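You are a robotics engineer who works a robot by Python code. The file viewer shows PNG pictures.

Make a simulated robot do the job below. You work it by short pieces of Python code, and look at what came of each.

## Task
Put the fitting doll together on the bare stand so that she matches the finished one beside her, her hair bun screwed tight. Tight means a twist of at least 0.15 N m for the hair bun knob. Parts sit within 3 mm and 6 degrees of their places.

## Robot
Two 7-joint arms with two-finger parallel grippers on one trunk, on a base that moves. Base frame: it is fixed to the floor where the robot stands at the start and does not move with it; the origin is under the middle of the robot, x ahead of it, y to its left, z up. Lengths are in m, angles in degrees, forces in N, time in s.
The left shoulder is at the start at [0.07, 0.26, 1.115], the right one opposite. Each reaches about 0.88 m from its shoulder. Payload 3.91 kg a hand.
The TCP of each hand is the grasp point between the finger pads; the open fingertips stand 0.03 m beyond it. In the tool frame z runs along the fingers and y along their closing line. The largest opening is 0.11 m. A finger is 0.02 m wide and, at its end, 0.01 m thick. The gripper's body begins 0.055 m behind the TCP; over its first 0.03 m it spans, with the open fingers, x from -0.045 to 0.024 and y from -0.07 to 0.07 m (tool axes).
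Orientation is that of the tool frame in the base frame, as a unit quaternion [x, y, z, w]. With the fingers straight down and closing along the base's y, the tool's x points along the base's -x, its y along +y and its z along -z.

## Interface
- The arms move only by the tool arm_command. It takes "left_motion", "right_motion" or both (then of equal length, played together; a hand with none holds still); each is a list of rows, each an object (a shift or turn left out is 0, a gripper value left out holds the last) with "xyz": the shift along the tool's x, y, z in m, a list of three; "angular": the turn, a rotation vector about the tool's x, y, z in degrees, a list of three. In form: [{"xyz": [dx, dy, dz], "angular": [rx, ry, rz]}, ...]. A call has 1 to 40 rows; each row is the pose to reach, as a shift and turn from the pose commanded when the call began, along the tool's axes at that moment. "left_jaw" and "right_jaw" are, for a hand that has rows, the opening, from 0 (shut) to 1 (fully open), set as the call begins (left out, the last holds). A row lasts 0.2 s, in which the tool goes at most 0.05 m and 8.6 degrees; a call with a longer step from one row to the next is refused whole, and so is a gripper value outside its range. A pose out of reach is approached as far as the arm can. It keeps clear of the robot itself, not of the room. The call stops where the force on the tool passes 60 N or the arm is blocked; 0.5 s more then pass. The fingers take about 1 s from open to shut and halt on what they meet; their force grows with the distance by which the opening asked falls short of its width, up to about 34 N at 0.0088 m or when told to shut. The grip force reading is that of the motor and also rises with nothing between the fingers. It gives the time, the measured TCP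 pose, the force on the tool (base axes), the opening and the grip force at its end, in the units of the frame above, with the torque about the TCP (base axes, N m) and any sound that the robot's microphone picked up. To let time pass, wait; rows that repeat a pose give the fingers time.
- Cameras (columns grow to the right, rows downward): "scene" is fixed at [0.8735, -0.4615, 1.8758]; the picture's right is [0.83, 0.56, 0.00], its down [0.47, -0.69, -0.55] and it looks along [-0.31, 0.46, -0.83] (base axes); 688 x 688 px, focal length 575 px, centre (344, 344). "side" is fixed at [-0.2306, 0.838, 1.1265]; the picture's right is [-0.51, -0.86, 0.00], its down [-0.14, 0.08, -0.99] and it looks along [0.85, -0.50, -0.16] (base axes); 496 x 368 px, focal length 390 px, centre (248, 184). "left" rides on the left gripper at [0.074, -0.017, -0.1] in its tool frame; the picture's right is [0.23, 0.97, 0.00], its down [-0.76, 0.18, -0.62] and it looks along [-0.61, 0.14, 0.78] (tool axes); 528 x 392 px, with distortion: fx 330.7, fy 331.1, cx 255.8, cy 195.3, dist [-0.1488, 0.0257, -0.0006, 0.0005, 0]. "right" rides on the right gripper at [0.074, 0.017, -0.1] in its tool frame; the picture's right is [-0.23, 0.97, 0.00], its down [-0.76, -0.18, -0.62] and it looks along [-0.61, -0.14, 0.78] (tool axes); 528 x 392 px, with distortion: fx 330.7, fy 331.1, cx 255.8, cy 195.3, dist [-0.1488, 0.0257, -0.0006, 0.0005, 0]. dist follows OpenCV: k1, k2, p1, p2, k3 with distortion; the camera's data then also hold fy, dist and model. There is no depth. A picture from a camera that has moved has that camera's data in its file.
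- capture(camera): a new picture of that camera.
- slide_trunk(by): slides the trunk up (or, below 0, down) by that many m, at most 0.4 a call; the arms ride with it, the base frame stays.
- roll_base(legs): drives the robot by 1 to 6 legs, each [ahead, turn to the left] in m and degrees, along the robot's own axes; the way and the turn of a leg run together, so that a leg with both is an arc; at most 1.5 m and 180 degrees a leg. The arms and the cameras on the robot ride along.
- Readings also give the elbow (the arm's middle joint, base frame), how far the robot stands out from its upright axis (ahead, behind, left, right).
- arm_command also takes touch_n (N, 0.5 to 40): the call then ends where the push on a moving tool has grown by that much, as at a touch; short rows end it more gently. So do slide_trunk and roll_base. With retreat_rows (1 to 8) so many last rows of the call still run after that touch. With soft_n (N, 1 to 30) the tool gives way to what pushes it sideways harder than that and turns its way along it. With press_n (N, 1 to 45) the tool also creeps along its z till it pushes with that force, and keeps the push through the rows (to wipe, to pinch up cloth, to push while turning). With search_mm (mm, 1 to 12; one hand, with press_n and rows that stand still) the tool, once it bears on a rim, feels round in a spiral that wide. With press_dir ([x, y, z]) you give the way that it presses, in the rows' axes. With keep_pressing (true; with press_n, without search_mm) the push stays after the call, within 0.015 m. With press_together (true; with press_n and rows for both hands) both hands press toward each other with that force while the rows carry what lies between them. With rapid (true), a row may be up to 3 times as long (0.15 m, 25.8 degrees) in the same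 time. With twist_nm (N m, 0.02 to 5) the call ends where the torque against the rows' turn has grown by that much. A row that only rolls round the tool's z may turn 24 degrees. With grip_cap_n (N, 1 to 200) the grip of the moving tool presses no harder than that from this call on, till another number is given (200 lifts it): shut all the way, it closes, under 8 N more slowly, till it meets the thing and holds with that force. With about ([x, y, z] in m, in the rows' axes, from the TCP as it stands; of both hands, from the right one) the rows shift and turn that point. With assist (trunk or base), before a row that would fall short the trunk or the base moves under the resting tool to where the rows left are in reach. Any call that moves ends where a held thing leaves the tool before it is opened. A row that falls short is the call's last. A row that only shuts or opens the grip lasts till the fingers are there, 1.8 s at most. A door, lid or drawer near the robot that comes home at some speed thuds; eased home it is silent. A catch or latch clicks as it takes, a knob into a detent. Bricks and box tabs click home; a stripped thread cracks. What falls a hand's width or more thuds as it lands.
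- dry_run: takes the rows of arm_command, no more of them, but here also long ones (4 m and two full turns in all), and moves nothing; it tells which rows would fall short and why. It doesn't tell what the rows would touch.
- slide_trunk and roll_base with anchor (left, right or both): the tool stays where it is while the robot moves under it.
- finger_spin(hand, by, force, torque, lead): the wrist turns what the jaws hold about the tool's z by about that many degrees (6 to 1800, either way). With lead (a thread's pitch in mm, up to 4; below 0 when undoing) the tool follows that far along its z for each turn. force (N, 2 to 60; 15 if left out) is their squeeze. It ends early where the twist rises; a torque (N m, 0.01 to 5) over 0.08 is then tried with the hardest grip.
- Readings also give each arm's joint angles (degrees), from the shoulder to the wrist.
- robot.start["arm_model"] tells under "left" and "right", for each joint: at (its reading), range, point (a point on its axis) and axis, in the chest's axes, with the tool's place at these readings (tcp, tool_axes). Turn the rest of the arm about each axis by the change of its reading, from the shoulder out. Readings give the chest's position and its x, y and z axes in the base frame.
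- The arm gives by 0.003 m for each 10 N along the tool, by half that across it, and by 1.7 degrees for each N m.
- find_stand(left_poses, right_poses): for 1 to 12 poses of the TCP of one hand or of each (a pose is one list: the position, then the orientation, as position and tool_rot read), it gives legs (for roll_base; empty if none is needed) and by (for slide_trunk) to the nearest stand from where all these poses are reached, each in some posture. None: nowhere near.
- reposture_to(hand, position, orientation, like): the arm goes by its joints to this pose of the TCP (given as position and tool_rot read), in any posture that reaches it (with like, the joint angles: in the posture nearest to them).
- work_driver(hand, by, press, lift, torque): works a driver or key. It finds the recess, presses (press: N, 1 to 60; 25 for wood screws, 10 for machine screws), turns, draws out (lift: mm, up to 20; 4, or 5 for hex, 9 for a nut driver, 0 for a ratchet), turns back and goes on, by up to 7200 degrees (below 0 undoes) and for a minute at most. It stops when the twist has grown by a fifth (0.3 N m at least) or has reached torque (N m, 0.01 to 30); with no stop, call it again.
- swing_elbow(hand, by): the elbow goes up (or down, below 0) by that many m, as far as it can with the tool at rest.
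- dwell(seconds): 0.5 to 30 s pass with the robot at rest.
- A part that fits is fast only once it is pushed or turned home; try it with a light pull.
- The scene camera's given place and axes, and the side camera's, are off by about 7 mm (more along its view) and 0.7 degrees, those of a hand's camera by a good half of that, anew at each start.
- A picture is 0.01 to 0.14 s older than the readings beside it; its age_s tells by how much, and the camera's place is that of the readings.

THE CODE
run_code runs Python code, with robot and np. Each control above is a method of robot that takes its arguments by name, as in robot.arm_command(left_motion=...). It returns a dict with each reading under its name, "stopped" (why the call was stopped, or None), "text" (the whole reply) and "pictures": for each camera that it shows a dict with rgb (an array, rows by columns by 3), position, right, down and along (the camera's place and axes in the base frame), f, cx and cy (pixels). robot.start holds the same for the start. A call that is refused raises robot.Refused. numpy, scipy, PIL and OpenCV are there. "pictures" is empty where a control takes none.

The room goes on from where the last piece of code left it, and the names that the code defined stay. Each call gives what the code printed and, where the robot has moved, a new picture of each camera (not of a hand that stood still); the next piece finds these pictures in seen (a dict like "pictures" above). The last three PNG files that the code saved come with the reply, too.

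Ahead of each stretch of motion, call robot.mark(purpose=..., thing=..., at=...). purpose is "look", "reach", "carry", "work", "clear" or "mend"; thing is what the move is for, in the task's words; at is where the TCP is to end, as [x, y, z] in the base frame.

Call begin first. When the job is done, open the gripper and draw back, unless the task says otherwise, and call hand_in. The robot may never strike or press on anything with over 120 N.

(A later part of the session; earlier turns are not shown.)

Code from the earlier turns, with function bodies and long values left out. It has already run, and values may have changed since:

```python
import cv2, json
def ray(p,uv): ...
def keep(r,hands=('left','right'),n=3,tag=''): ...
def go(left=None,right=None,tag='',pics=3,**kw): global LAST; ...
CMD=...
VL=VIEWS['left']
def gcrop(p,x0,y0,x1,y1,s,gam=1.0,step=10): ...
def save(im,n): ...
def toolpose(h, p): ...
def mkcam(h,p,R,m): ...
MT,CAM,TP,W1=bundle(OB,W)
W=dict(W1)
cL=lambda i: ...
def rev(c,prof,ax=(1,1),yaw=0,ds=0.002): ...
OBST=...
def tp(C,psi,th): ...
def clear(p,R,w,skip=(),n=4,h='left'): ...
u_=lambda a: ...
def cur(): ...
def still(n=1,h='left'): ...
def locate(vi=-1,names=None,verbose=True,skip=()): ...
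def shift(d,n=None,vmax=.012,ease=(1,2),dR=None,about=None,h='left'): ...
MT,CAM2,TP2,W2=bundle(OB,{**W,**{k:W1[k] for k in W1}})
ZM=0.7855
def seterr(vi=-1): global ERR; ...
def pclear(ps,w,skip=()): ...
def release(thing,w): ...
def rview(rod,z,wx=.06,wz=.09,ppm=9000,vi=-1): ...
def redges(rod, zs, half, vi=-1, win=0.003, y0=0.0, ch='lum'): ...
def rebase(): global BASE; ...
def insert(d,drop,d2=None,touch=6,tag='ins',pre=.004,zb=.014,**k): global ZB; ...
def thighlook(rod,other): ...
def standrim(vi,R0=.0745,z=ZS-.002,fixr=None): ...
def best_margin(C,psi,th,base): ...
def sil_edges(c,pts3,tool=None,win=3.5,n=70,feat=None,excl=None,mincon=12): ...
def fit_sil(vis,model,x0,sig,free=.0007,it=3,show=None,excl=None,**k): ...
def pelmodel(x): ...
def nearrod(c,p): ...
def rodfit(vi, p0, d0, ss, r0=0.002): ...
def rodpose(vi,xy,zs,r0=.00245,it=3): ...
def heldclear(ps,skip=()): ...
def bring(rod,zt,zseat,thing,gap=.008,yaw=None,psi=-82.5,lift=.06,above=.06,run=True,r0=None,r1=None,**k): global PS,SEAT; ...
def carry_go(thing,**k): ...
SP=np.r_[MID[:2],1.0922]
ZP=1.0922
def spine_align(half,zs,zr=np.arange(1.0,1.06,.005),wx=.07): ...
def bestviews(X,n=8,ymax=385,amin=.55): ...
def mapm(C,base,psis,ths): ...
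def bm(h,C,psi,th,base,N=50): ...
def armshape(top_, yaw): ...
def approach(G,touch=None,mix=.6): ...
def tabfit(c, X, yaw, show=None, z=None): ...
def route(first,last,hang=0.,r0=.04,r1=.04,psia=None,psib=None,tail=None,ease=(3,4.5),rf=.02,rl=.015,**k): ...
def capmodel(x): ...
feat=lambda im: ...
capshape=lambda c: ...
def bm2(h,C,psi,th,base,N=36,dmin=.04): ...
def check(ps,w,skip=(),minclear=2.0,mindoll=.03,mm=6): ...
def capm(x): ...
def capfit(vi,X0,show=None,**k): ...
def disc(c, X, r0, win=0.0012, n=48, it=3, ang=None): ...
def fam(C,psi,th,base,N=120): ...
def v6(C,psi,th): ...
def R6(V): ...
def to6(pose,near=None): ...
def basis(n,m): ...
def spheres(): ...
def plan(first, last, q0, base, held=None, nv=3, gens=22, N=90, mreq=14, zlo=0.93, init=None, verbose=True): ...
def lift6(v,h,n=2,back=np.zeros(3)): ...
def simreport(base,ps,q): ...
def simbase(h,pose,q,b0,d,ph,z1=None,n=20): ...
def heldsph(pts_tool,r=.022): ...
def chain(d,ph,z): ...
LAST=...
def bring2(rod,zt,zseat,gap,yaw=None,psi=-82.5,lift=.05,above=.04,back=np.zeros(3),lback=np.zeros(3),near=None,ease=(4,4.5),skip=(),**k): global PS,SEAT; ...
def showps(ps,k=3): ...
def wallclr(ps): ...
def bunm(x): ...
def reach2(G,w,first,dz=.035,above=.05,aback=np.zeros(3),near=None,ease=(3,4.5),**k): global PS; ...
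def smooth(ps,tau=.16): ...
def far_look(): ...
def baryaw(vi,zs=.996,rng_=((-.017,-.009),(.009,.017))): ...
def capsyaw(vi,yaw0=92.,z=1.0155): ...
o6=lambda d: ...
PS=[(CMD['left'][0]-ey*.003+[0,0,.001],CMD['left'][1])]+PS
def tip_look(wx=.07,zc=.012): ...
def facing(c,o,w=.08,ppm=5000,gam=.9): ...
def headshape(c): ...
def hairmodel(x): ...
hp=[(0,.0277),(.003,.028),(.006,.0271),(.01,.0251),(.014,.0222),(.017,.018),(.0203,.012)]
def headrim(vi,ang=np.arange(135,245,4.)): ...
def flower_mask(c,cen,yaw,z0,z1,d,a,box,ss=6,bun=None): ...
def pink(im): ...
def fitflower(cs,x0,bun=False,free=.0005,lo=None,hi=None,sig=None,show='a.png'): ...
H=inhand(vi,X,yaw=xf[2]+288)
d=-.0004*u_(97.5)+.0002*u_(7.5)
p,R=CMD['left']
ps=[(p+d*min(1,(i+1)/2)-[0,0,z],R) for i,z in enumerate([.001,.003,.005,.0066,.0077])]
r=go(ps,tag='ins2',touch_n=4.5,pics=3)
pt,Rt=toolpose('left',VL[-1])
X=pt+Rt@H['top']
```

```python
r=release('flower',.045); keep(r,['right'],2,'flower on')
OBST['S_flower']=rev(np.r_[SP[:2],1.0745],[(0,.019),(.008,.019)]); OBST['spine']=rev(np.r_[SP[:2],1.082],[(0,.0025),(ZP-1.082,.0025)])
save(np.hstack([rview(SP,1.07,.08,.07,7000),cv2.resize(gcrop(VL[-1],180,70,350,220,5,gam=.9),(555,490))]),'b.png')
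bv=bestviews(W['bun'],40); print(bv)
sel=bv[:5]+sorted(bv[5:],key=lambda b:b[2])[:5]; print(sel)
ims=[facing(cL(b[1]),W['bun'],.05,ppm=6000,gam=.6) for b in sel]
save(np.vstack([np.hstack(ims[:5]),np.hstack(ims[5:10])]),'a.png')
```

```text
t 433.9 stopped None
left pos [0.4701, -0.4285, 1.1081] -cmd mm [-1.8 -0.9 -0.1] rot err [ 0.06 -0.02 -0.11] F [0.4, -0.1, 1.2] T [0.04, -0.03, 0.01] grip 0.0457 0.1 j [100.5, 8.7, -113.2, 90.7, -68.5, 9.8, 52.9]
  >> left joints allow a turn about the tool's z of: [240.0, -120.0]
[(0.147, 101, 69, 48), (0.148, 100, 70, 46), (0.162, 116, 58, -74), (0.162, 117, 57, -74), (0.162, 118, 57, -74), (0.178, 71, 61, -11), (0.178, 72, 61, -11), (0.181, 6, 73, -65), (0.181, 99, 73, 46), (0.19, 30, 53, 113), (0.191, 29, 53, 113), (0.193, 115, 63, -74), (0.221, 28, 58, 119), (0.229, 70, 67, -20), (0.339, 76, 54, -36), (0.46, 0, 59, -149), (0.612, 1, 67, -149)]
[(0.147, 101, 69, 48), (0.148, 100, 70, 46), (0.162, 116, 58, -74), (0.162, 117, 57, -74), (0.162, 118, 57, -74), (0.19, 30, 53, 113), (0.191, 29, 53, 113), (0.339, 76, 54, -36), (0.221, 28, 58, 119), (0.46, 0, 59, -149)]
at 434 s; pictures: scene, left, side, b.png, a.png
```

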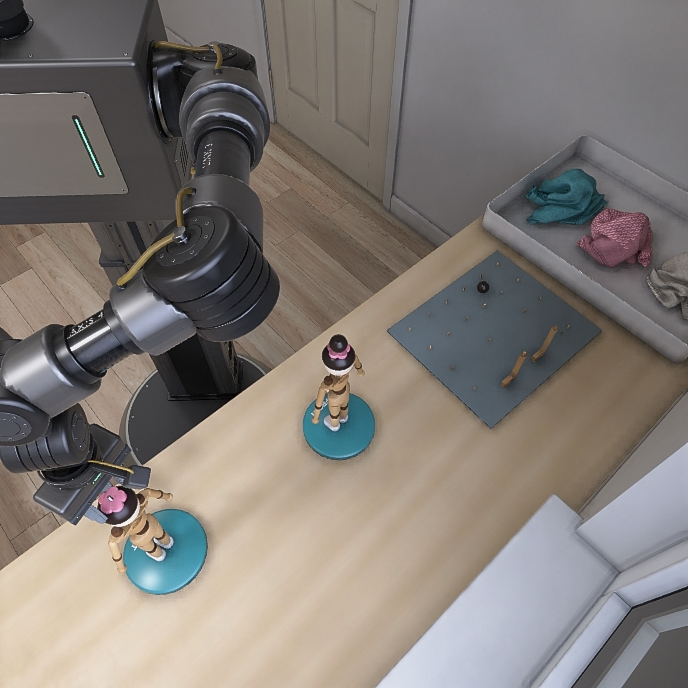

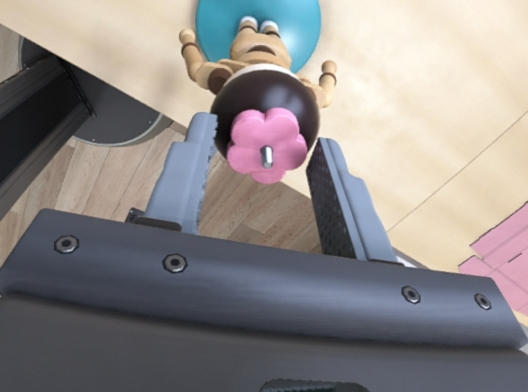

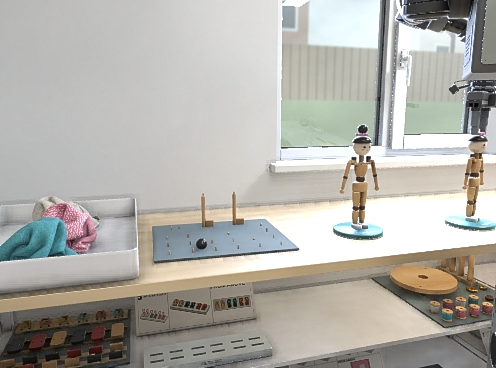

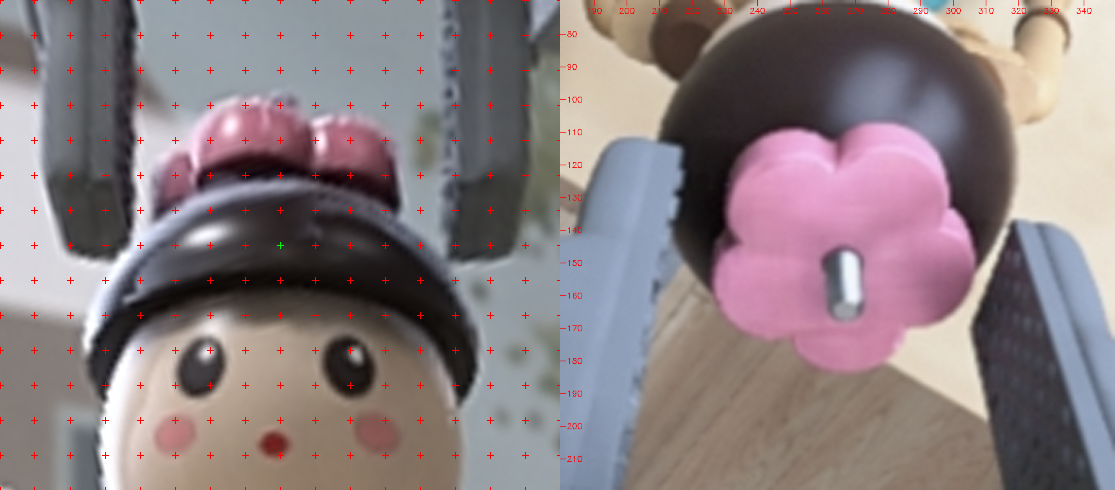

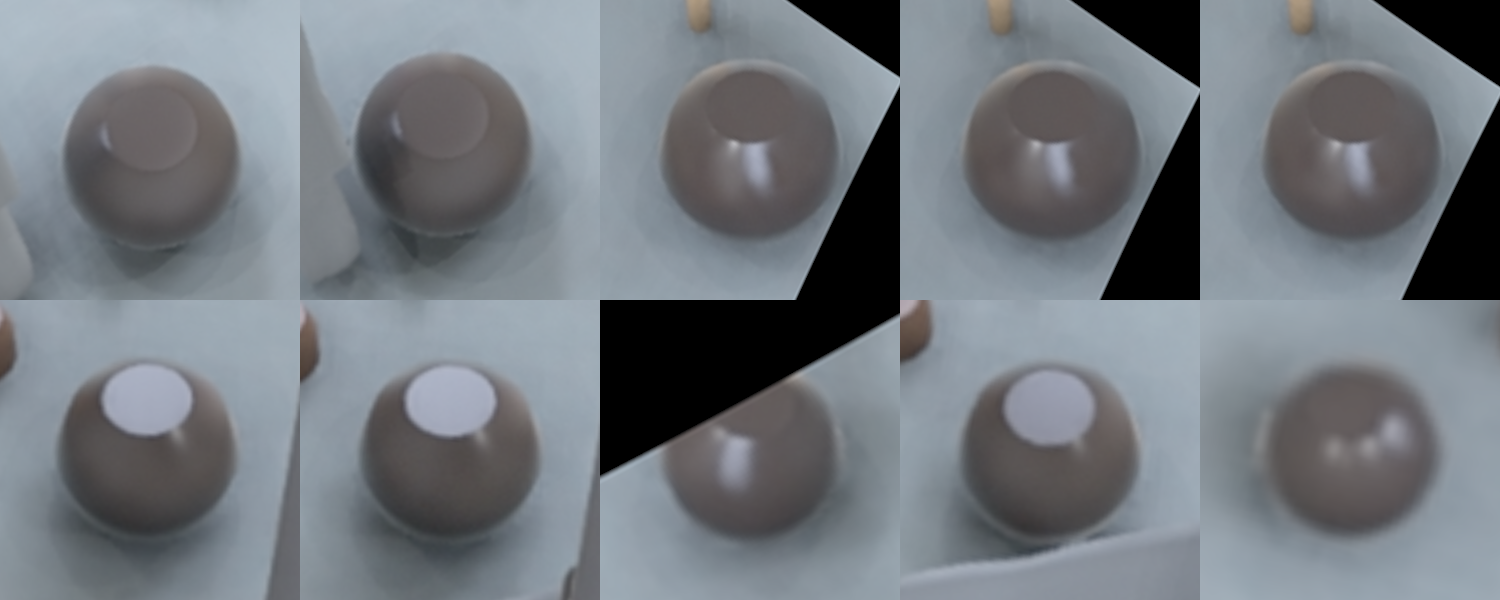

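```python
def bunmodel(x):
    t=np.linspace(0,2*np.pi,72,endpoint=False); cx,cy,zc,rb=x[:4]
    return np.vstack([np.c_[cx+np.sqrt(rb**2-z**2)*np.cos(t),cy+np.sqrt(rb**2-z**2)*np.sin(t),np.full(72,zc+z)] for z in np.linspace(-.8*rb,.87*rb,19)])
xb,offs=fit_sil([117,116,115,72,6,30,29],bunmodel,np.array([*W['bun'][:2],.7975,.0148]),np.array([.002,.002,.002,.002]),show='a.png',free=.0003,feat=lambda im:-im[...,2],it=4)
for i,of in zip([117,116,115,72,6,30,29],offs):
    c=cL(i); best=None
    for zt in np.arange(.807,.8141,.001):
        try: X,r_,e_,n_=disc(c,np.r_[xb[:2]+of,zt],.0072,win=.001,it=3,n=36)
        except Exception: continue
        if n_>24 and (best is None or e_<best[0]): best=(e_,X,r_)
    e_,X,r_=best; d=X-c['position']; o=np.r_[xb[:2]+of,0]; s=((o-c['position'])[:2]@d[:2])/(d[:2]@d[:2]); Y=c['position']+s*d
    print(i,'top z',Y[2].round(4),'miss',((Y-o)[:2]*1000).round(2),'r',round(r_*s*1000,2),round(e_,3))
for k,v in OBST.items():
    d=np.linalg.norm(v[:,:2]-xb[:2],axis=1); 
    if d.min()<.1: print(k,v[d.argmin()],d.min().round(3),v[:,2].max().round(3))
```

```text
fit [0.6868 0.4407 0.7973 0.0147] +- [0.0002 0.0001 0.0002 0.    ] offs [ 0.1 -0.  -0.2  0.  -0.2 -0.2  0.7  1.3 -0.   0.1  0.5 -0.1 -0.1  0. ] n [70, 70, 54, 31, 26, 70, 70] med 0.9
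117 top z 0.811 miss [0.03 0.01] r 6.92 0.032
116 top z 0.8111 miss [0.05 0.02] r 6.89 0.032
115 top z 0.8112 miss [0.1  0.03] r 6.97 0.051
72 top z 0.8103 miss [0.02 0.09] r 6.95 0.035
6 top z 0.8118 miss [-0.12 -0.06] r 6.92 0.22
30 top z 0.8103 miss [-0.04 -0.02] r 7.04 0.026
29 top z 0.8103 miss [-0.08 -0.03] r 7.06 0.033
bun [0.6866 0.441  0.8115] 0.0 0.812
pA_heel [0.7113 0.3994 0.7855] 0.048 0.797
pA_toe [0.6966 0.3419 0.7855] 0.099 0.795
pB [0.7273 0.4546 0.7855] 0.043 0.795
p1 [0.652  0.4166 0.7855] 0.042 0.794
p6 [0.6661 0.4706 0.7855] 0.036 0.799
at 434 s; pictures: none, as the robot has not moved
```

```python
W['bun']=np.array([.6868,.4407,.8107]); BC=np.array([.6868,.4407,.7974]); RB=.0148
bp=[(z,np.sqrt(RB**2-(z-.0119)**2)) for z in np.linspace(0,.025,11)]; OBST['bun']=rev(np.r_[BC[:2],ZM],bp)
for psi in (-15,45,60,75,90):
    C=np.r_[BC[:2],BC[2]-.0045]-.01*u_(psi); print(psi,clear(*tp(C,psi,0),.045))
psi=70.
G=dict(k='bun',psi=psi,th=0.,w=.045,C=np.r_[BC[:2],BC[2]-.0045]-.01*u_(psi)+.0003*u_(psi+90),fov=.05)
a=to6(cur()); first=lift6(a,.035,back=np.r_[.015*u_(7.3)[:2],0])
ok=reach2(G,.045,first,dz=.03,above=.05,near=a[3],init=[[.68,-.22,.94,20,-28,-10],[.72,.04,.89,40,-15,-42],[.68,.33,.89,62,0,-12]]); print(ok); print(pclear(PS,.045)); showps(PS[:6],1)
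```

```text
-15 [(7.7, 'bun', 2), (16.9, 'p1', 5), (17.3, 'p6', 2), (24.0, 'pA_heel', 5)]
45 [(3.3, 'p6', 2), (7.7, 'bun', 2), (14.2, 'pA_heel', 5), (28.6, 'pB', 5)]
60 [(4.9, 'p6', 2), (7.7, 'bun', 2), (16.3, 'pA_heel', 5), (22.0, 'pB', 5)]
75 [(7.7, 'bun', 2), (13.0, 'p6', 2), (13.9, 'pB', 5), (21.7, 'p1', 2)]
90 [(7.7, 'bun', 2), (8.9, 'pB', 5), (13.7, 'p1', 2), (19.7, 'p6', 2)]
vias [[0.65, -0.27, 0.97, 26.64, -24.37, -2.29], [0.77, 0.14, 0.88, 52.51, -26.55, -18.44], [0.73, 0.38, 0.89, 61.12, -7.91, -9.12]] cost 1.33 pen 0.0
30 rows, margins [15, 14, 17, 19, 22, 24, 26, 28, 28, 27, 26, 25, 24, 23, 22, 21, 20, 19, 19, 20, 22, 22, 20, 18, 16, 14, 14, 15, 15, 18] doll 0.113 err 0.0 end [  -3.   70. -129.   43.   41.   16.   64.]
[[0.465, -0.429, 1.089, 7.215, 0.367], [0.559, -0.355, 1.046, 16.339, 11.326], [0.648, -0.235, 0.975, 27.922, 22.233], [0.707, -0.085, 0.929, 38.557, 27.156], [0.746, 0.077, 0.897, 48.308, 28.779], [0.752, 0.247, 0.883, 56.51, 22.744], [0.701, 0.409, 0.878, 66.376, 4.929], [0.68, 0.432, 0.823, 70.0, 0.0]] max lean 29.0
(np.float64(0.106), np.float64(0.139), 'elbow top', np.float64(1.54))
29 rows; margin 14.0 err 0.0 doll: arm 0.113 hand 65.1 end [   1.   76. -130.   53.   39.   15.   58.] [((7.8, 5), 'S_flower'), ((17.4, 5), 'S_hair'), ((18.5, 5), 'bun'), ((18.5, 5), 'spine')] every row is in reach
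True
[((7.8, 5), 'S_flower'), ((17.4, 5), 'S_hair'), ((18.5, 5), 'bun'), ((18.5, 5), 'spine')]
[[0.465, -0.429, 1.089, 7.215, 0.367], [0.479, -0.423, 1.104, 7.755, 0.414], [0.506, -0.401, 1.088, 10.481, 3.854], [0.533, -0.378, 1.067, 13.411, 7.59], [0.559, -0.355, 1.046, 16.339, 11.326], [0.585, -0.33, 1.026, 19.274, 14.865]] max lean 15.0
at 434 s; pictures: scene, side
```

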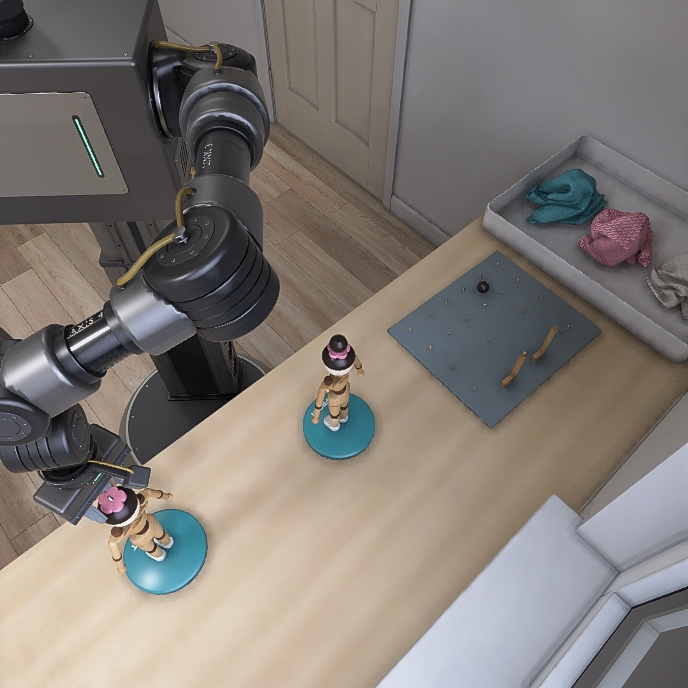

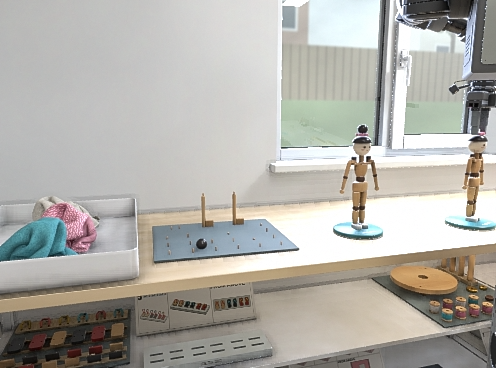

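```python
robot.mark(purpose='reach',thing='hair bun',at=[float(x) for x in tp(G['C'],G['psi'],0)[0]])
r=go(PS,tag='prebun',pics=4); keep(r,['right'],3,'away')
def bunsee(vi,X0,feat=lambda im:-im[...,2],show='a.png',excl=None,rb=.01475):
    # centre of the ball (on the level plane of X0) and of its flat top
    m=lambda x:bunmodel([x[0],x[1],X0[2],x[2]])
    x,_=fit_sil([vi],m,np.array([X0[0],X0[1],rb]),np.array([.003,.003,.0005]),show=show,free=1e-6,feat=feat,it=4,excl=excl)
    c=cL(vi); best=None
    for dx in (-.001,0,.001):
        for dy in (-.001,0,.001):
            try: X,r_,e_,n_=disc(c,np.array([x[0]+dx,x[1]+dy,X0[2]+.0133]),.007,win=.0009,it=3,n=36)
            except Exception: continue
            sc=e_+abs(r_-.007)*300+(36-n_)*.01
            if best is None or sc<best[0]: best=(sc,X,r_,e_,n_)
    print('top disc - ball',((best[1][:2]-x[:2])*1000).round(2),'r',round(best[2]*1000,2),round(best[3],3),best[4])
    return np.r_[x[:2],X0[2]],best[1]
vi=len(VL)-1; Xb,Xt=bunsee(vi,BC); p,R=toolpose('left',VL[vi]); sh=np.r_[(BC-Xb)[:2],0]; print('shift',sh*1000)
TP['left',vi]=(p+sh,R); CAM['left',vi]=mkcam('left',p+sh,R,MT['left']); print(seterr())
save(rview(SP,1.04,.11,.12,7000),'b.png')
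```

```text
t 440.1 stopped None
left pos [0.6839, 0.4413, 0.8542] -cmd mm [ 0.2 -0.5  1.6] rot err [ 0.09  0.07 -0.2 ] F [-0.8, -0.1, -0.4] T [0.01, -0.01, -0.01] grip 0.0457 0.0 j [-1.5, 77.4, -123.9, 54.6, 36.1, 16.4, 54.0]
  >> left joints allow a turn about the tool's z of: [230.0, -130.0]
fit [0.6861 0.4405 0.0148] +- [0.0001 0.     0.    ] offs [-0. -0.] n [69] med 0.48
top disc - ball [0.12 0.19] r 7.01 0.05 36
shift [0.7211 0.1987 0.    ]
[0.0009 0.0008 0.0005]
at 440 s; pictures: scene, left, side, a.png, b.png
```

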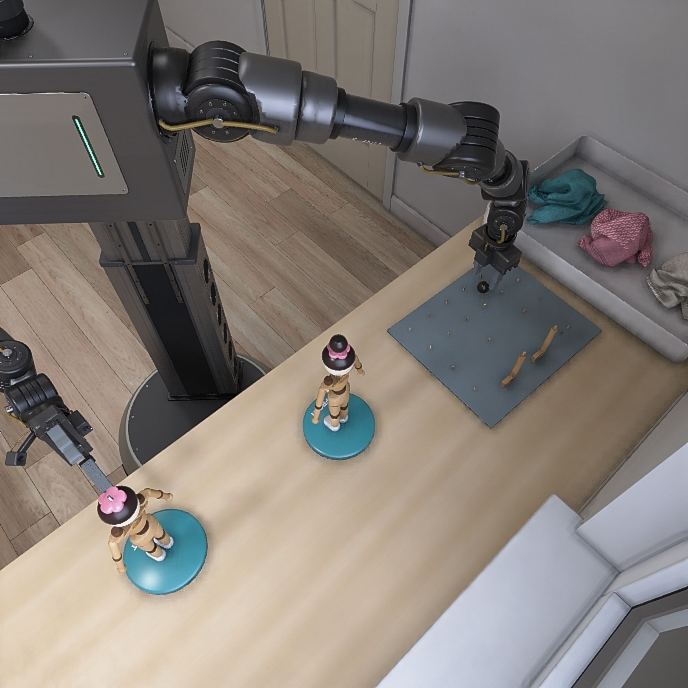

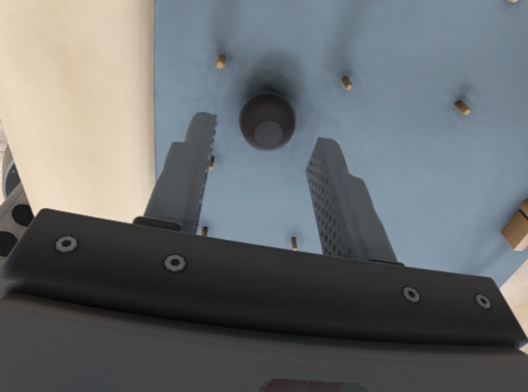

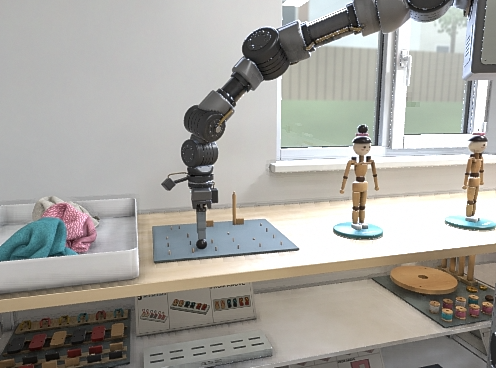

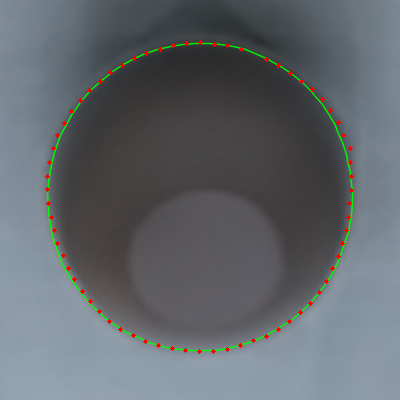

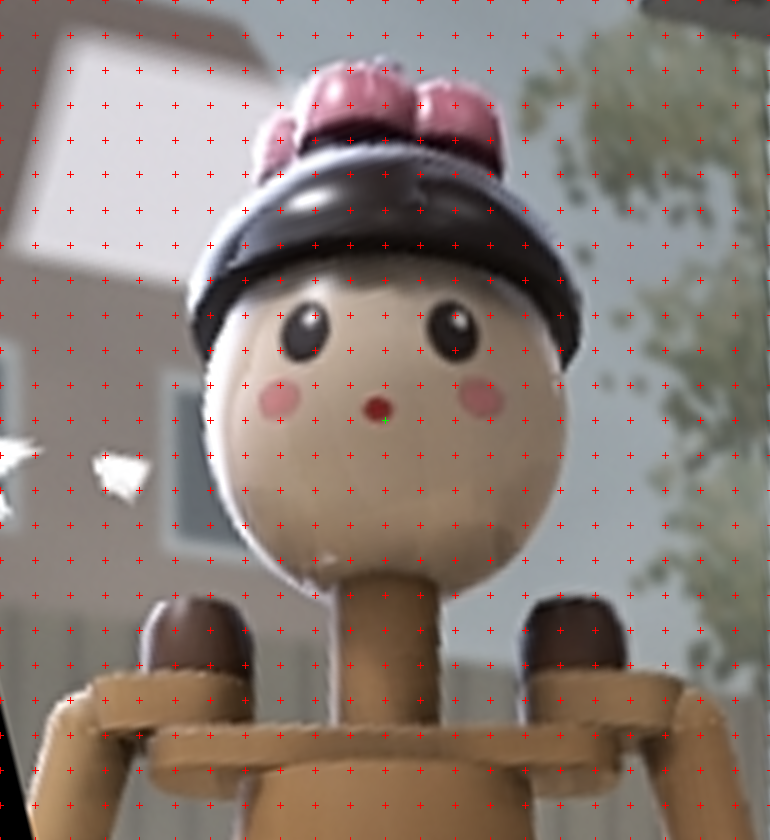

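```python
ok=approach(G,touch=3,mix=1.); vi=len(VL)-1
Xb,Xt=bunsee(vi,BC); p,R=TP['left',vi]; print('ball centre in tool',(R.T@(Xb-p))*1000,'top',(R.T@(Xt-p))*1000,'axis',R[2])
```

```text
5 [((7.3, 5), 'bun'), ((10.2, 2), 'p6'), ((16.6, 5), 'pB'), ((20.7, 5), 'pA_heel')]
t 441.9 stopped None
left pos [0.6877, 0.4396, 0.8211] -cmd mm [ 2.1 -0.4 -1.3] rot err [ 0.09  0.07 -0.2 ] F [0.2, -0.3, 0.0] T [-0.05, 0.08, -0.01] grip 0.0457 0.1 j [-5.6, 71.6, -120.6, 45.0, 36.5, 18.4, 58.2]
  >> left joints allow a turn about the tool's z of: [240.0, -360.0]
view 140 shift [0. 0. 0.] [0. 0. 0.] true-cmd [ 2.1  0.2 -1.5] [ 0.08 -0.03 -0.25] {}
fit [0.6869 0.4409 0.0146] +- [0.     0.0001 0.    ] offs [0. 0.] n [68] med 0.88
top disc - ball [0.01 0.15] r 6.97 0.047 36
ball centre in tool [ 0.3637 -1.0716 23.4462] top [ 0.5309 -1.1126 10.1464] axis [ 0.0014  0.     -1.    ]
at 442 s; pictures: scene, left, side, a.png
```

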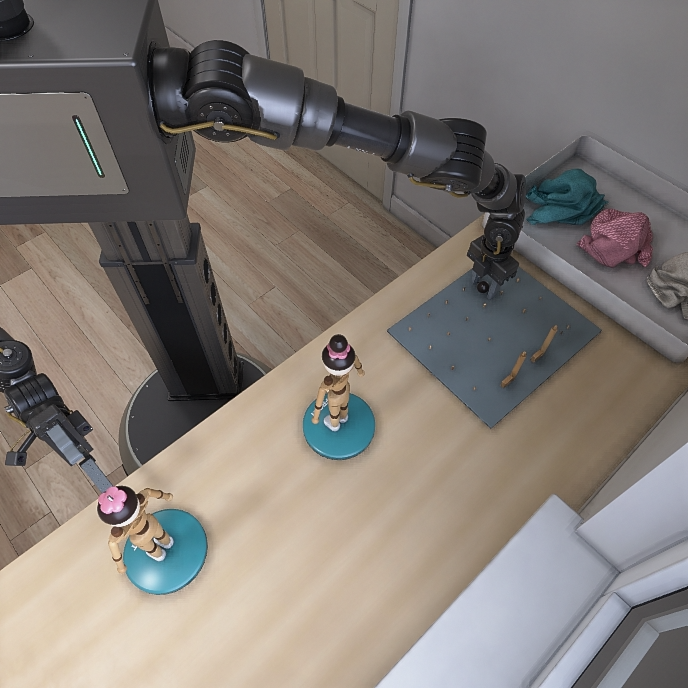

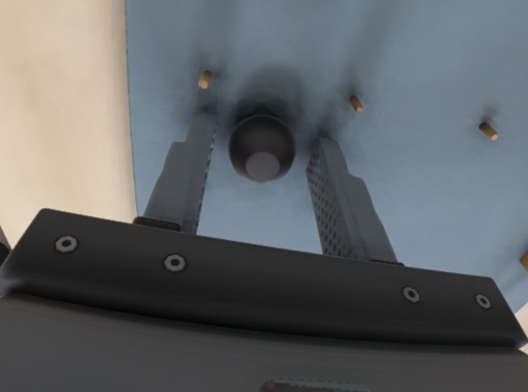

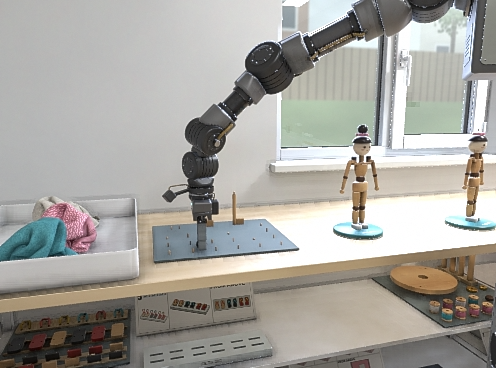

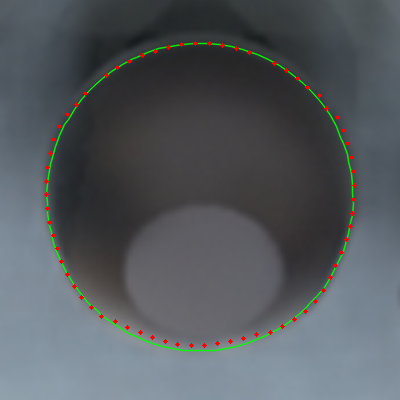

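```python
p,R=CMD['left']; d=R@np.array([.0003,-.0012,-.0012])
r=go(shift(d,n=2),tag='centre',pics=4); vi=len(VL)-1; locate(verbose=False)
Xb,Xt=bunsee(vi,BC); p,R=TP['left',vi]; print('ball centre in tool',(R.T@(Xb-p))*1000,'top',(R.T@(Xt-p))*1000)
```

```text
t 442.8 stopped None
left pos [0.6873, 0.4404, 0.8249] -cmd mm [ 2.7 -0.2  1.3] rot err [ 0.19  0.13 -0.2 ] F [0.2, -0.7, 1.2] T [-0.03, 0.05, 0.01] grip 0.0457 0.1 j [-5.6, 71.8, -120.6, 45.5, 36.6, 18.2, 58.0]
  >> left joints allow a turn about the tool's z of: [240.0, -360.0]
fit [0.6868 0.4397 0.0149] +- [0.0001 0.0001 0.    ] offs [ 0. -0.] n [68] med 0.89
top disc - ball [-0.    0.03] r 7.07 0.064 36
ball centre in tool [-1.4621  0.1933 27.238 ] top [-1.4126  0.1867 13.938 ]
at 443 s; pictures: scene, side, a.png
```

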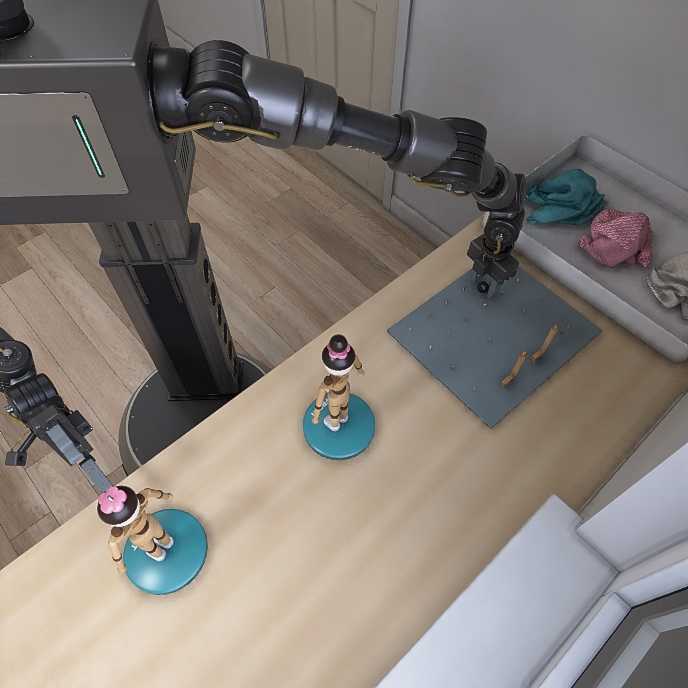

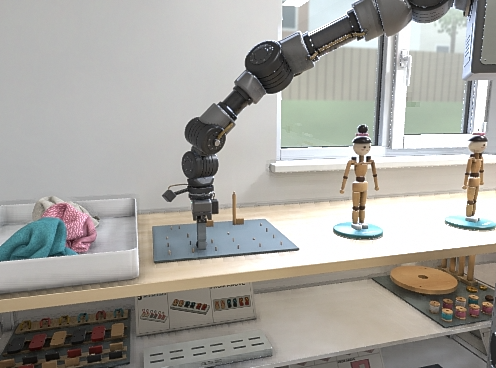

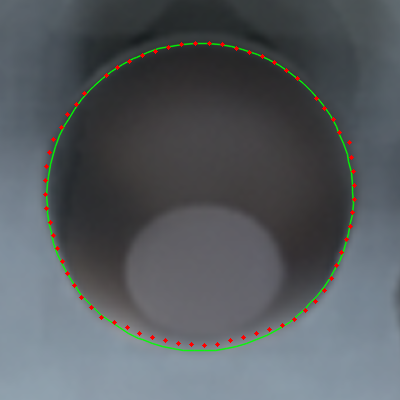

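```python
r=go(still(),tag='gripbun',left_jaw=0,grip_cap_n=7,pics=2)
r=go(still(),tag='gripbun2',left_jaw=0,grip_cap_n=20,pics=6)
vi=len(VL)-1
for i in (vi-3,vi-2,vi-1,vi):
    c=cL(i); p,R=toolpose('left',VL[i]); X,r_,e_,n_=disc(c,p+R@np.array([-.0005,0.0002 if i>vi-3 else -.001,.0127 if i>vi-3 else .0107]),.007,win=.001,it=4,n=48); print(i,(R.T@(X-p))*1000,round(r_*1000,2),round(e_,3),n_,p[2].round(4))
save(np.hstack([gcrop(VL[i],210,95,320,195,5,gam=.6) for i in (vi-2,vi)]),'a.png')
```

```text
t 444.6 stopped None
left pos [0.6877, 0.4406, 0.8247] -cmd mm [ 3.1 -0.   1.1] rot err [ 0.12  0.23 -0.2 ] F [-0.5, 0.1, -0.2] T [0.01, -0.01, 0.02] grip 0.0295 9.0 j [-5.9, 71.6, -120.4, 45.0, 36.7, 18.6, 58.3]
  >> left joints allow a turn about the tool's z of: [240.0, -360.0]
t 445.0 stopped None
left pos [0.6872, 0.4403, 0.8247] -cmd mm [ 2.6 -0.3  1.1] rot err [ 0.12  0.23 -0.2 ] F [1.1, -0.6, 1.0] T [0.06, 0.01, 0.03] grip 0.0293 19.0 j [-5.8, 71.7, -120.4, 45.3, 36.6, 18.5, 58.1]
  >> left joints allow a turn about the tool's z of: [240.0, -360.0]
140 [ 0.1976 -1.0215 10.701 ] 7.0 0.071 48 0.8208
141 [-0.6117 -0.0404 12.6997] 7.02 0.056 48 0.8246
142 [-1.4824  0.2204 12.7011] 7.36 0.061 48 0.8239
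143 [-1.1332  0.1802 12.7006] 7.09 0.103 48 0.8239
at 445 s; pictures: scene, left, side, a.png
```

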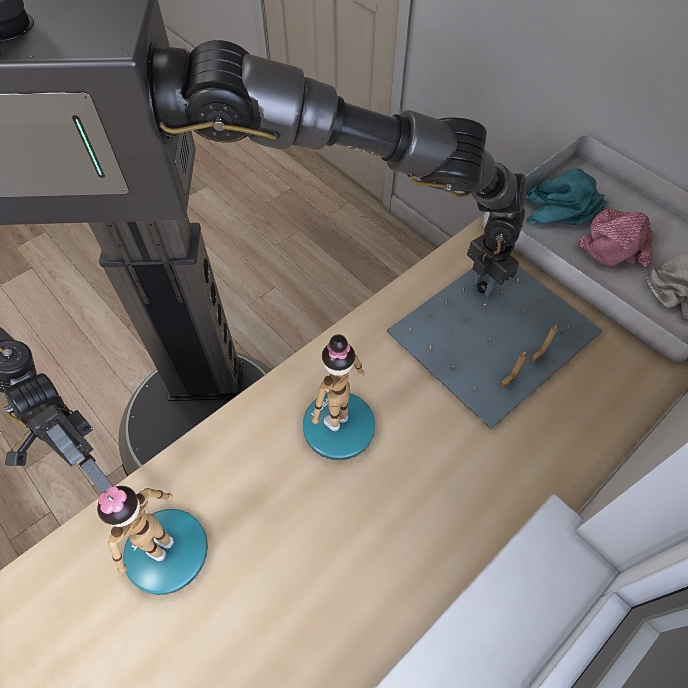

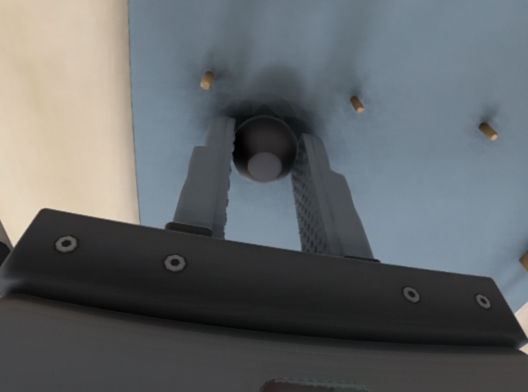

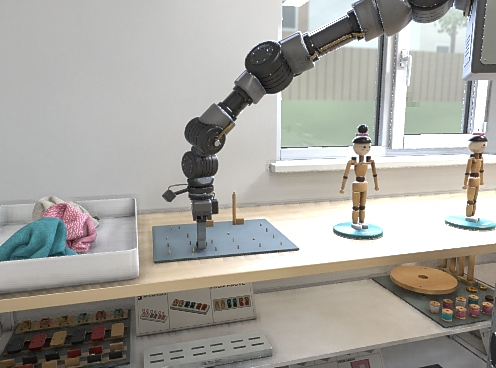

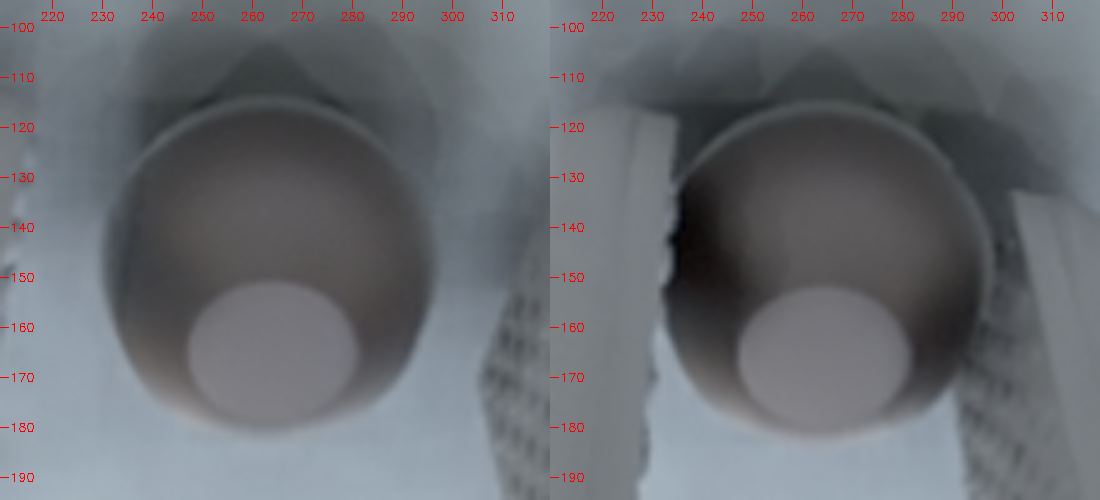

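```python
vi=len(VL)-1; p,R=toolpose('left',VL[vi]); TP['left',vi]=(p,R); seterr()
H=dict(top=np.array([-.0009,.0002,.0125]),axis=R.T@np.array([0,0,1.]),fwd=np.array([1.,0,0]),len=.0252,k='bun',w=LAST['left_grip_width']); print(H['axis'])
H['axis']=np.array([0,0,-1.])
H['pts']=(OBST.pop('bun')-p)@R
ok=bring2(SP,ZP,1.0825,.008,yaw=100.,lift=.05,above=.03,init=[[.73,.36,.89,75,-6,-10],[.76,.08,.90,85,-24,-22],[.65,-.27,1.0,95,-24,-6]]); print(ok); showps(PS,3); print(wallclr(PS)); print(PS[-1][0])
```

```text
[-0.0008 -0.0023 -1.    ]
seat [(7.7, 'S_flower', 2), (12.0, 'spine', 5), (12.5, 'S_pelvis', 5), (15.1, 'S_hair', 5)] [(7.7, 'S_flower', 2), (16.0, 'spine', 5)]
vias [[0.74, 0.35, 0.89, 68.29, -5.94, -16.37], [0.78, 0.09, 0.9, 91.83, -26.92, -34.82], [0.69, -0.25, 1.0, 96.33, -30.13, -7.68]] cost 1.39 pen 0.0
33 rows, margins [26, 24, 24, 26, 29, 30, 29, 29, 26, 21, 17, 15, 14, 15, 16, 17, 18, 20, 22, 23, 25, 27, 28, 25, 22, 19, 16, 15, 16, 16, 17, 17, 17] doll 0.13 err 0.0 end [ 103.    9. -115.   92.  -67.   12.  147.]
held [(9.1, 'spine'), (10.4, 'S_pelvis'), (17.0, 'S_flower'), (20.5, 'p6'), (24.2, 'S_hair'), (26.1, 'p1')]
30 rows; margin 14.0 err 0.0 doll: arm 0.13 hand 81.2 end [ 104.    9. -113.   92.  -69.   14.  147.] [((12.5, 2), 'p6'), ((18.3, 2), 'spine'), ((19.5, 2), 'S_pelvis'), ((20.1, 5), 'pB')] every row is in reach
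True
[[0.681, 0.431, 0.802, 70.0, 0.0], [0.71, 0.391, 0.868, 69.136, 8.823], [0.751, 0.268, 0.895, 76.104, 25.595], [0.765, 0.138, 0.904, 86.452, 36.552], [0.754, 0.014, 0.926, 92.113, 38.155], [0.726, -0.104, 0.957, 94.431, 34.49], [0.681, -0.213, 0.996, 95.974, 28.981], [0.617, -0.306, 1.043, 97.49, 20.704], [0.536, -0.381, 1.096, 98.918, 9.165], [0.473, -0.437, 1.127, 100.0, 0.0]] max lean 38.0
(np.float64(0.096), np.float64(0.116), 'elbow top', np.float64(1.56))
[ 0.4712 -0.4273  1.1379]
at 445 s; pictures: scene, side
```

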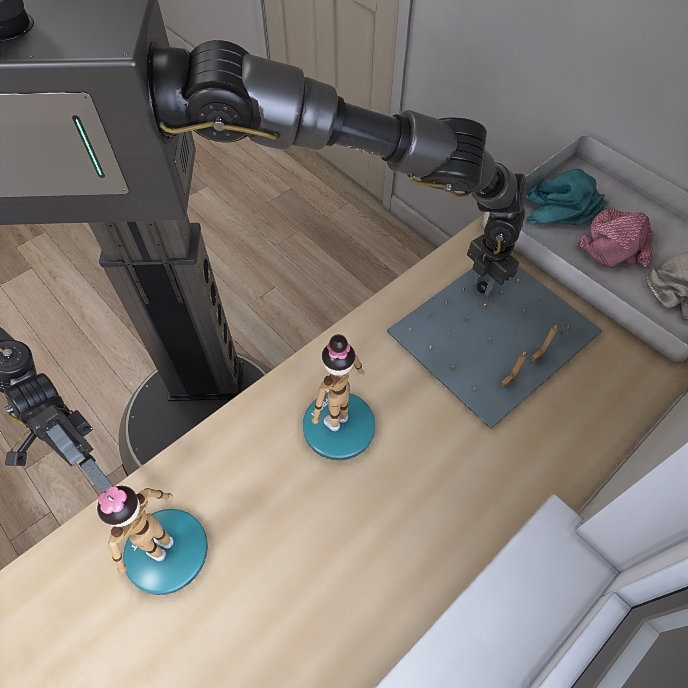

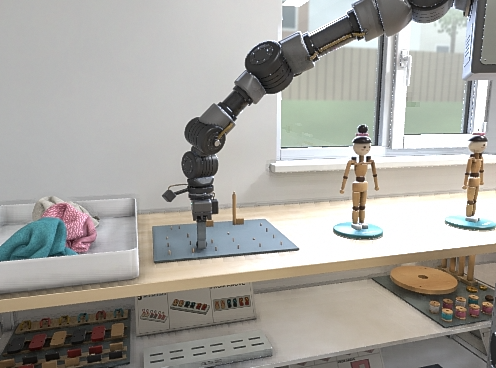

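```python
ok=carry_go('hair bun'); tip_look(wx=.06,zc=.012)
```

```text
t 452.0 stopped None
left pos [0.4704, -0.4275, 1.1374] -cmd mm [-0.8 -0.2 -0.5] rot err [ 0.    0.   -0.27] F [0.4, 0.6, -0.8] T [-0.02, 0.0, 0.03] grip 0.0293 19.6 j [103.3, 9.3, -111.5, 91.4, -70.4, 12.6, 145.7]
  >> left joints allow a turn about the tool's z of: [330.0, -30.0]
bottom-tip by readings (side, back, up) [-0.   0.3  6.5] axis [-0.0014 -0.0004  1.    ]
stand (array([0.74, 0.69]), np.float64(74.6), 47, np.float64(0.09))
at 452 s; pictures: scene, left, side, b.png, a.png
```

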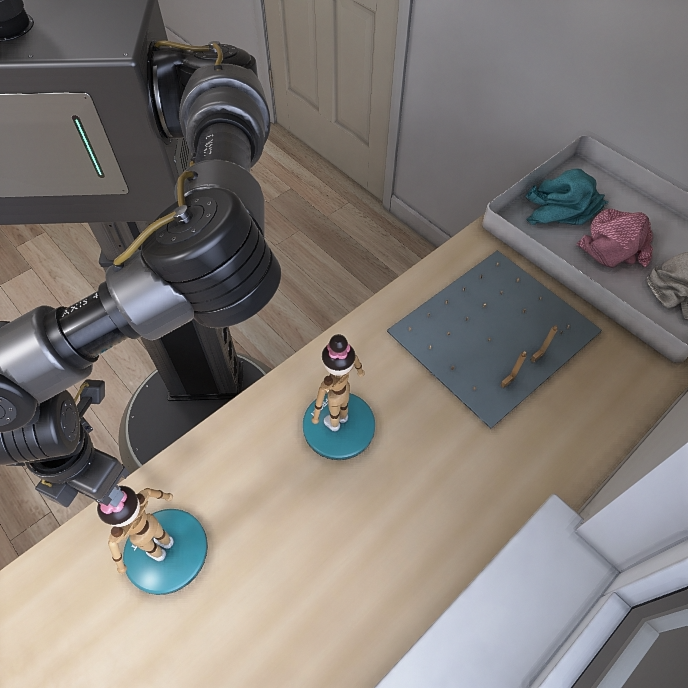

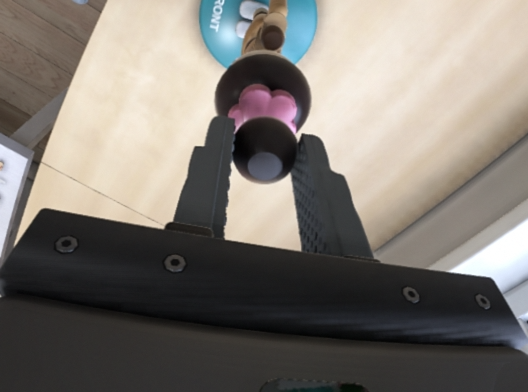

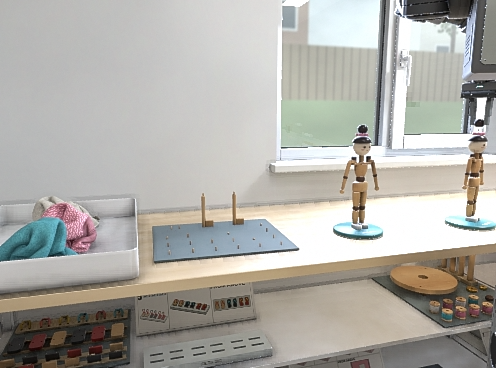

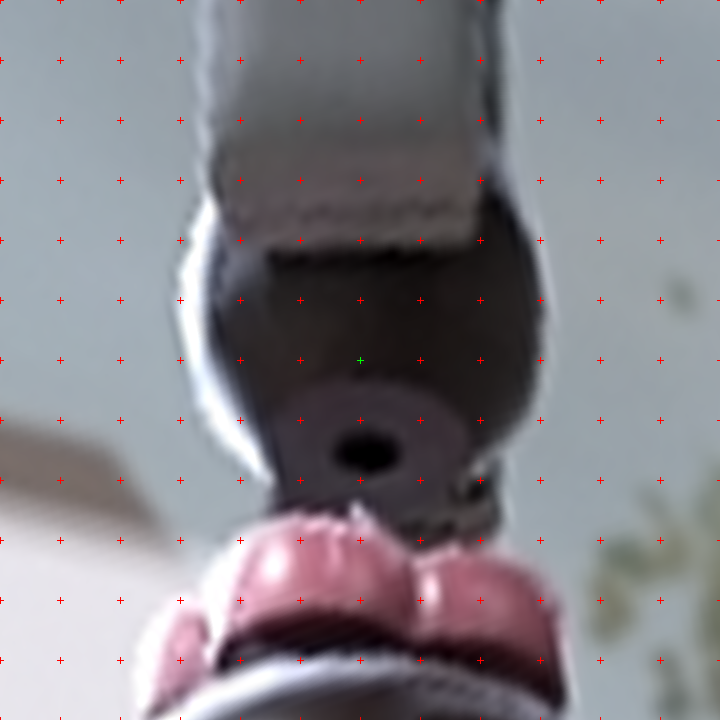

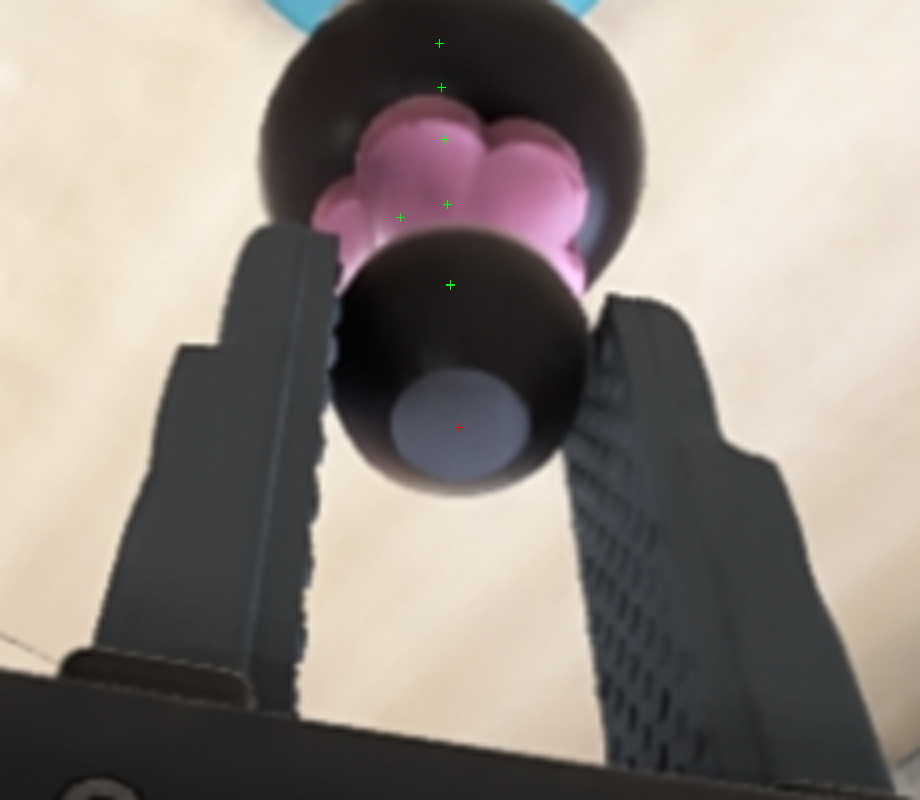

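```python
def hairat(x):
    t=np.linspace(0,2*np.pi,72,endpoint=False); return np.vstack([np.c_[x[0]+(r+x[2])*np.cos(t),x[1]+(r+x[2])*np.sin(t),np.full(72,1.0542+z)] for z,r in hp])
def hairsee(vi,show='a.png'):
    p,R=toolpose('left',VL[vi]); c=cL(vi); Bc=p+R@(H['top']-H['axis']*.0133)
    def excl(c,q):
        d=ray(c,q); return np.linalg.norm(np.cross(Bc-c['position'],d/np.linalg.norm(d)))<.019
    x,_=fit_sil([vi],hairat,np.array([SP[0],SP[1],0]),np.array([.003,.003,.0002]),show=show,free=1e-6,feat=lambda im:-im.mean(-1),it=4,excl=excl,mincon=25)
    X=np.r_[x[:2],0]; Xb=p+R@(H['top']-H['axis']*H['len']); Xa=p+R[:,2]*.0377
    print('hair-SP',((X-SP)[:2]*1000).round(2),'bun bottom - hair (side, back)',np.round([(Xb-X)@u_(97.5)*1000,(Xb-X)@u_(7.5)*1000],2),'tool axis - hair',np.round([(Xa-X)@u_(97.5)*1000,(Xa-X)@u_(7.5)*1000],2)); return X
hairsee(len(VL)-1)
vi=len(VL)-1; c=cL(vi); p,R=toolpose('left',VL[vi]); X,r_,e_,n_=disc(c,p+R@H['top'],.007,win=.001,it=4,n=48); print((R.T@(X-p))*1000,round(r_*1000,2),round(e_,3),n_)
Xb,Xt=bunsee(vi,p+R@(H['top']-H['axis']*.0133),feat=lambda im:-im[...,0],show='b.png')
```

```text
fit [ 0.4712 -0.4279  0.0001] +- [0.     0.0001 0.0001] offs [0. 0.] n [43] med 0.35
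hair-SP [0.83 0.26] bun bottom - hair (side, back) [-0.18 -0.6 ] tool axis - hair [ 0.72 -0.84]
[-0.841   0.1227 12.4999] 7.09 0.095 48
fit [ 0.4708 -0.4283  0.015 ] +- [0.0001 0.     0.    ] offs [ 0. -0.] n [37] med 0.33
top disc - ball [-0.29  0.11] r 7.06 0.068 36
at 452 s; pictures: a.png, b.png
```

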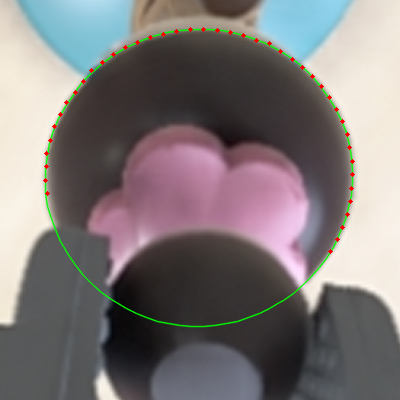

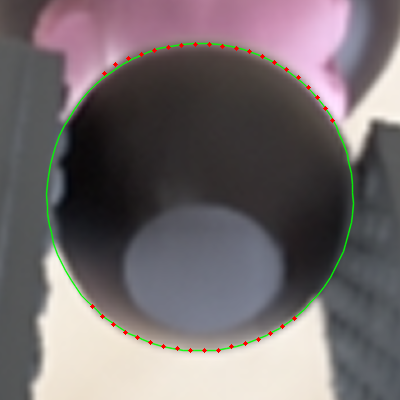

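```python
H['top']=np.array([-.0003,.0002,.0118])
d=-.0004*u_(97.5)+.0004*u_(7.5)+[0,0,-.004]
r=go(shift(d,n=2),tag='alignBun',pics=3); keep(r,['right'],3,'alignBun'); tip_look(wx=.05,zc=.008); hairsee(len(VL)-1,show=None)
```

```text
t 453.3 stopped None
left pos [0.4714, -0.4277, 1.1338] -cmd mm [-0.3 -0.  -0.1] rot err [-0.07 -0.09 -0.27] F [-0.1, 0.2, -0.1] T [-0.04, -0.04, -0.01] grip 0.0293 19.2 j [102.9, 9.4, -111.6, 91.5, -70.3, 12.2, 145.7]
  >> left joints allow a turn about the tool's z of: [330.0, -30.0]
bottom-tip by readings (side, back, up) [0.8 0.4 4.2] axis [-0.0012 -0.0001  1.    ]
stand (array([ 0.34, -0.12]), np.float64(74.71), 43, np.float64(0.09))
fit [ 0.471  -0.4288  0.0001] +- [0.0001 0.0001 0.0001] offs [ 0. -0.] n [42] med 0.41
hair-SP [ 0.64 -0.57] bun bottom - hair (side, back) [ 1.49 -0.16] tool axis - hair [ 1.78 -0.37]
at 453 s; pictures: scene, left, side, b.png, a.png
```

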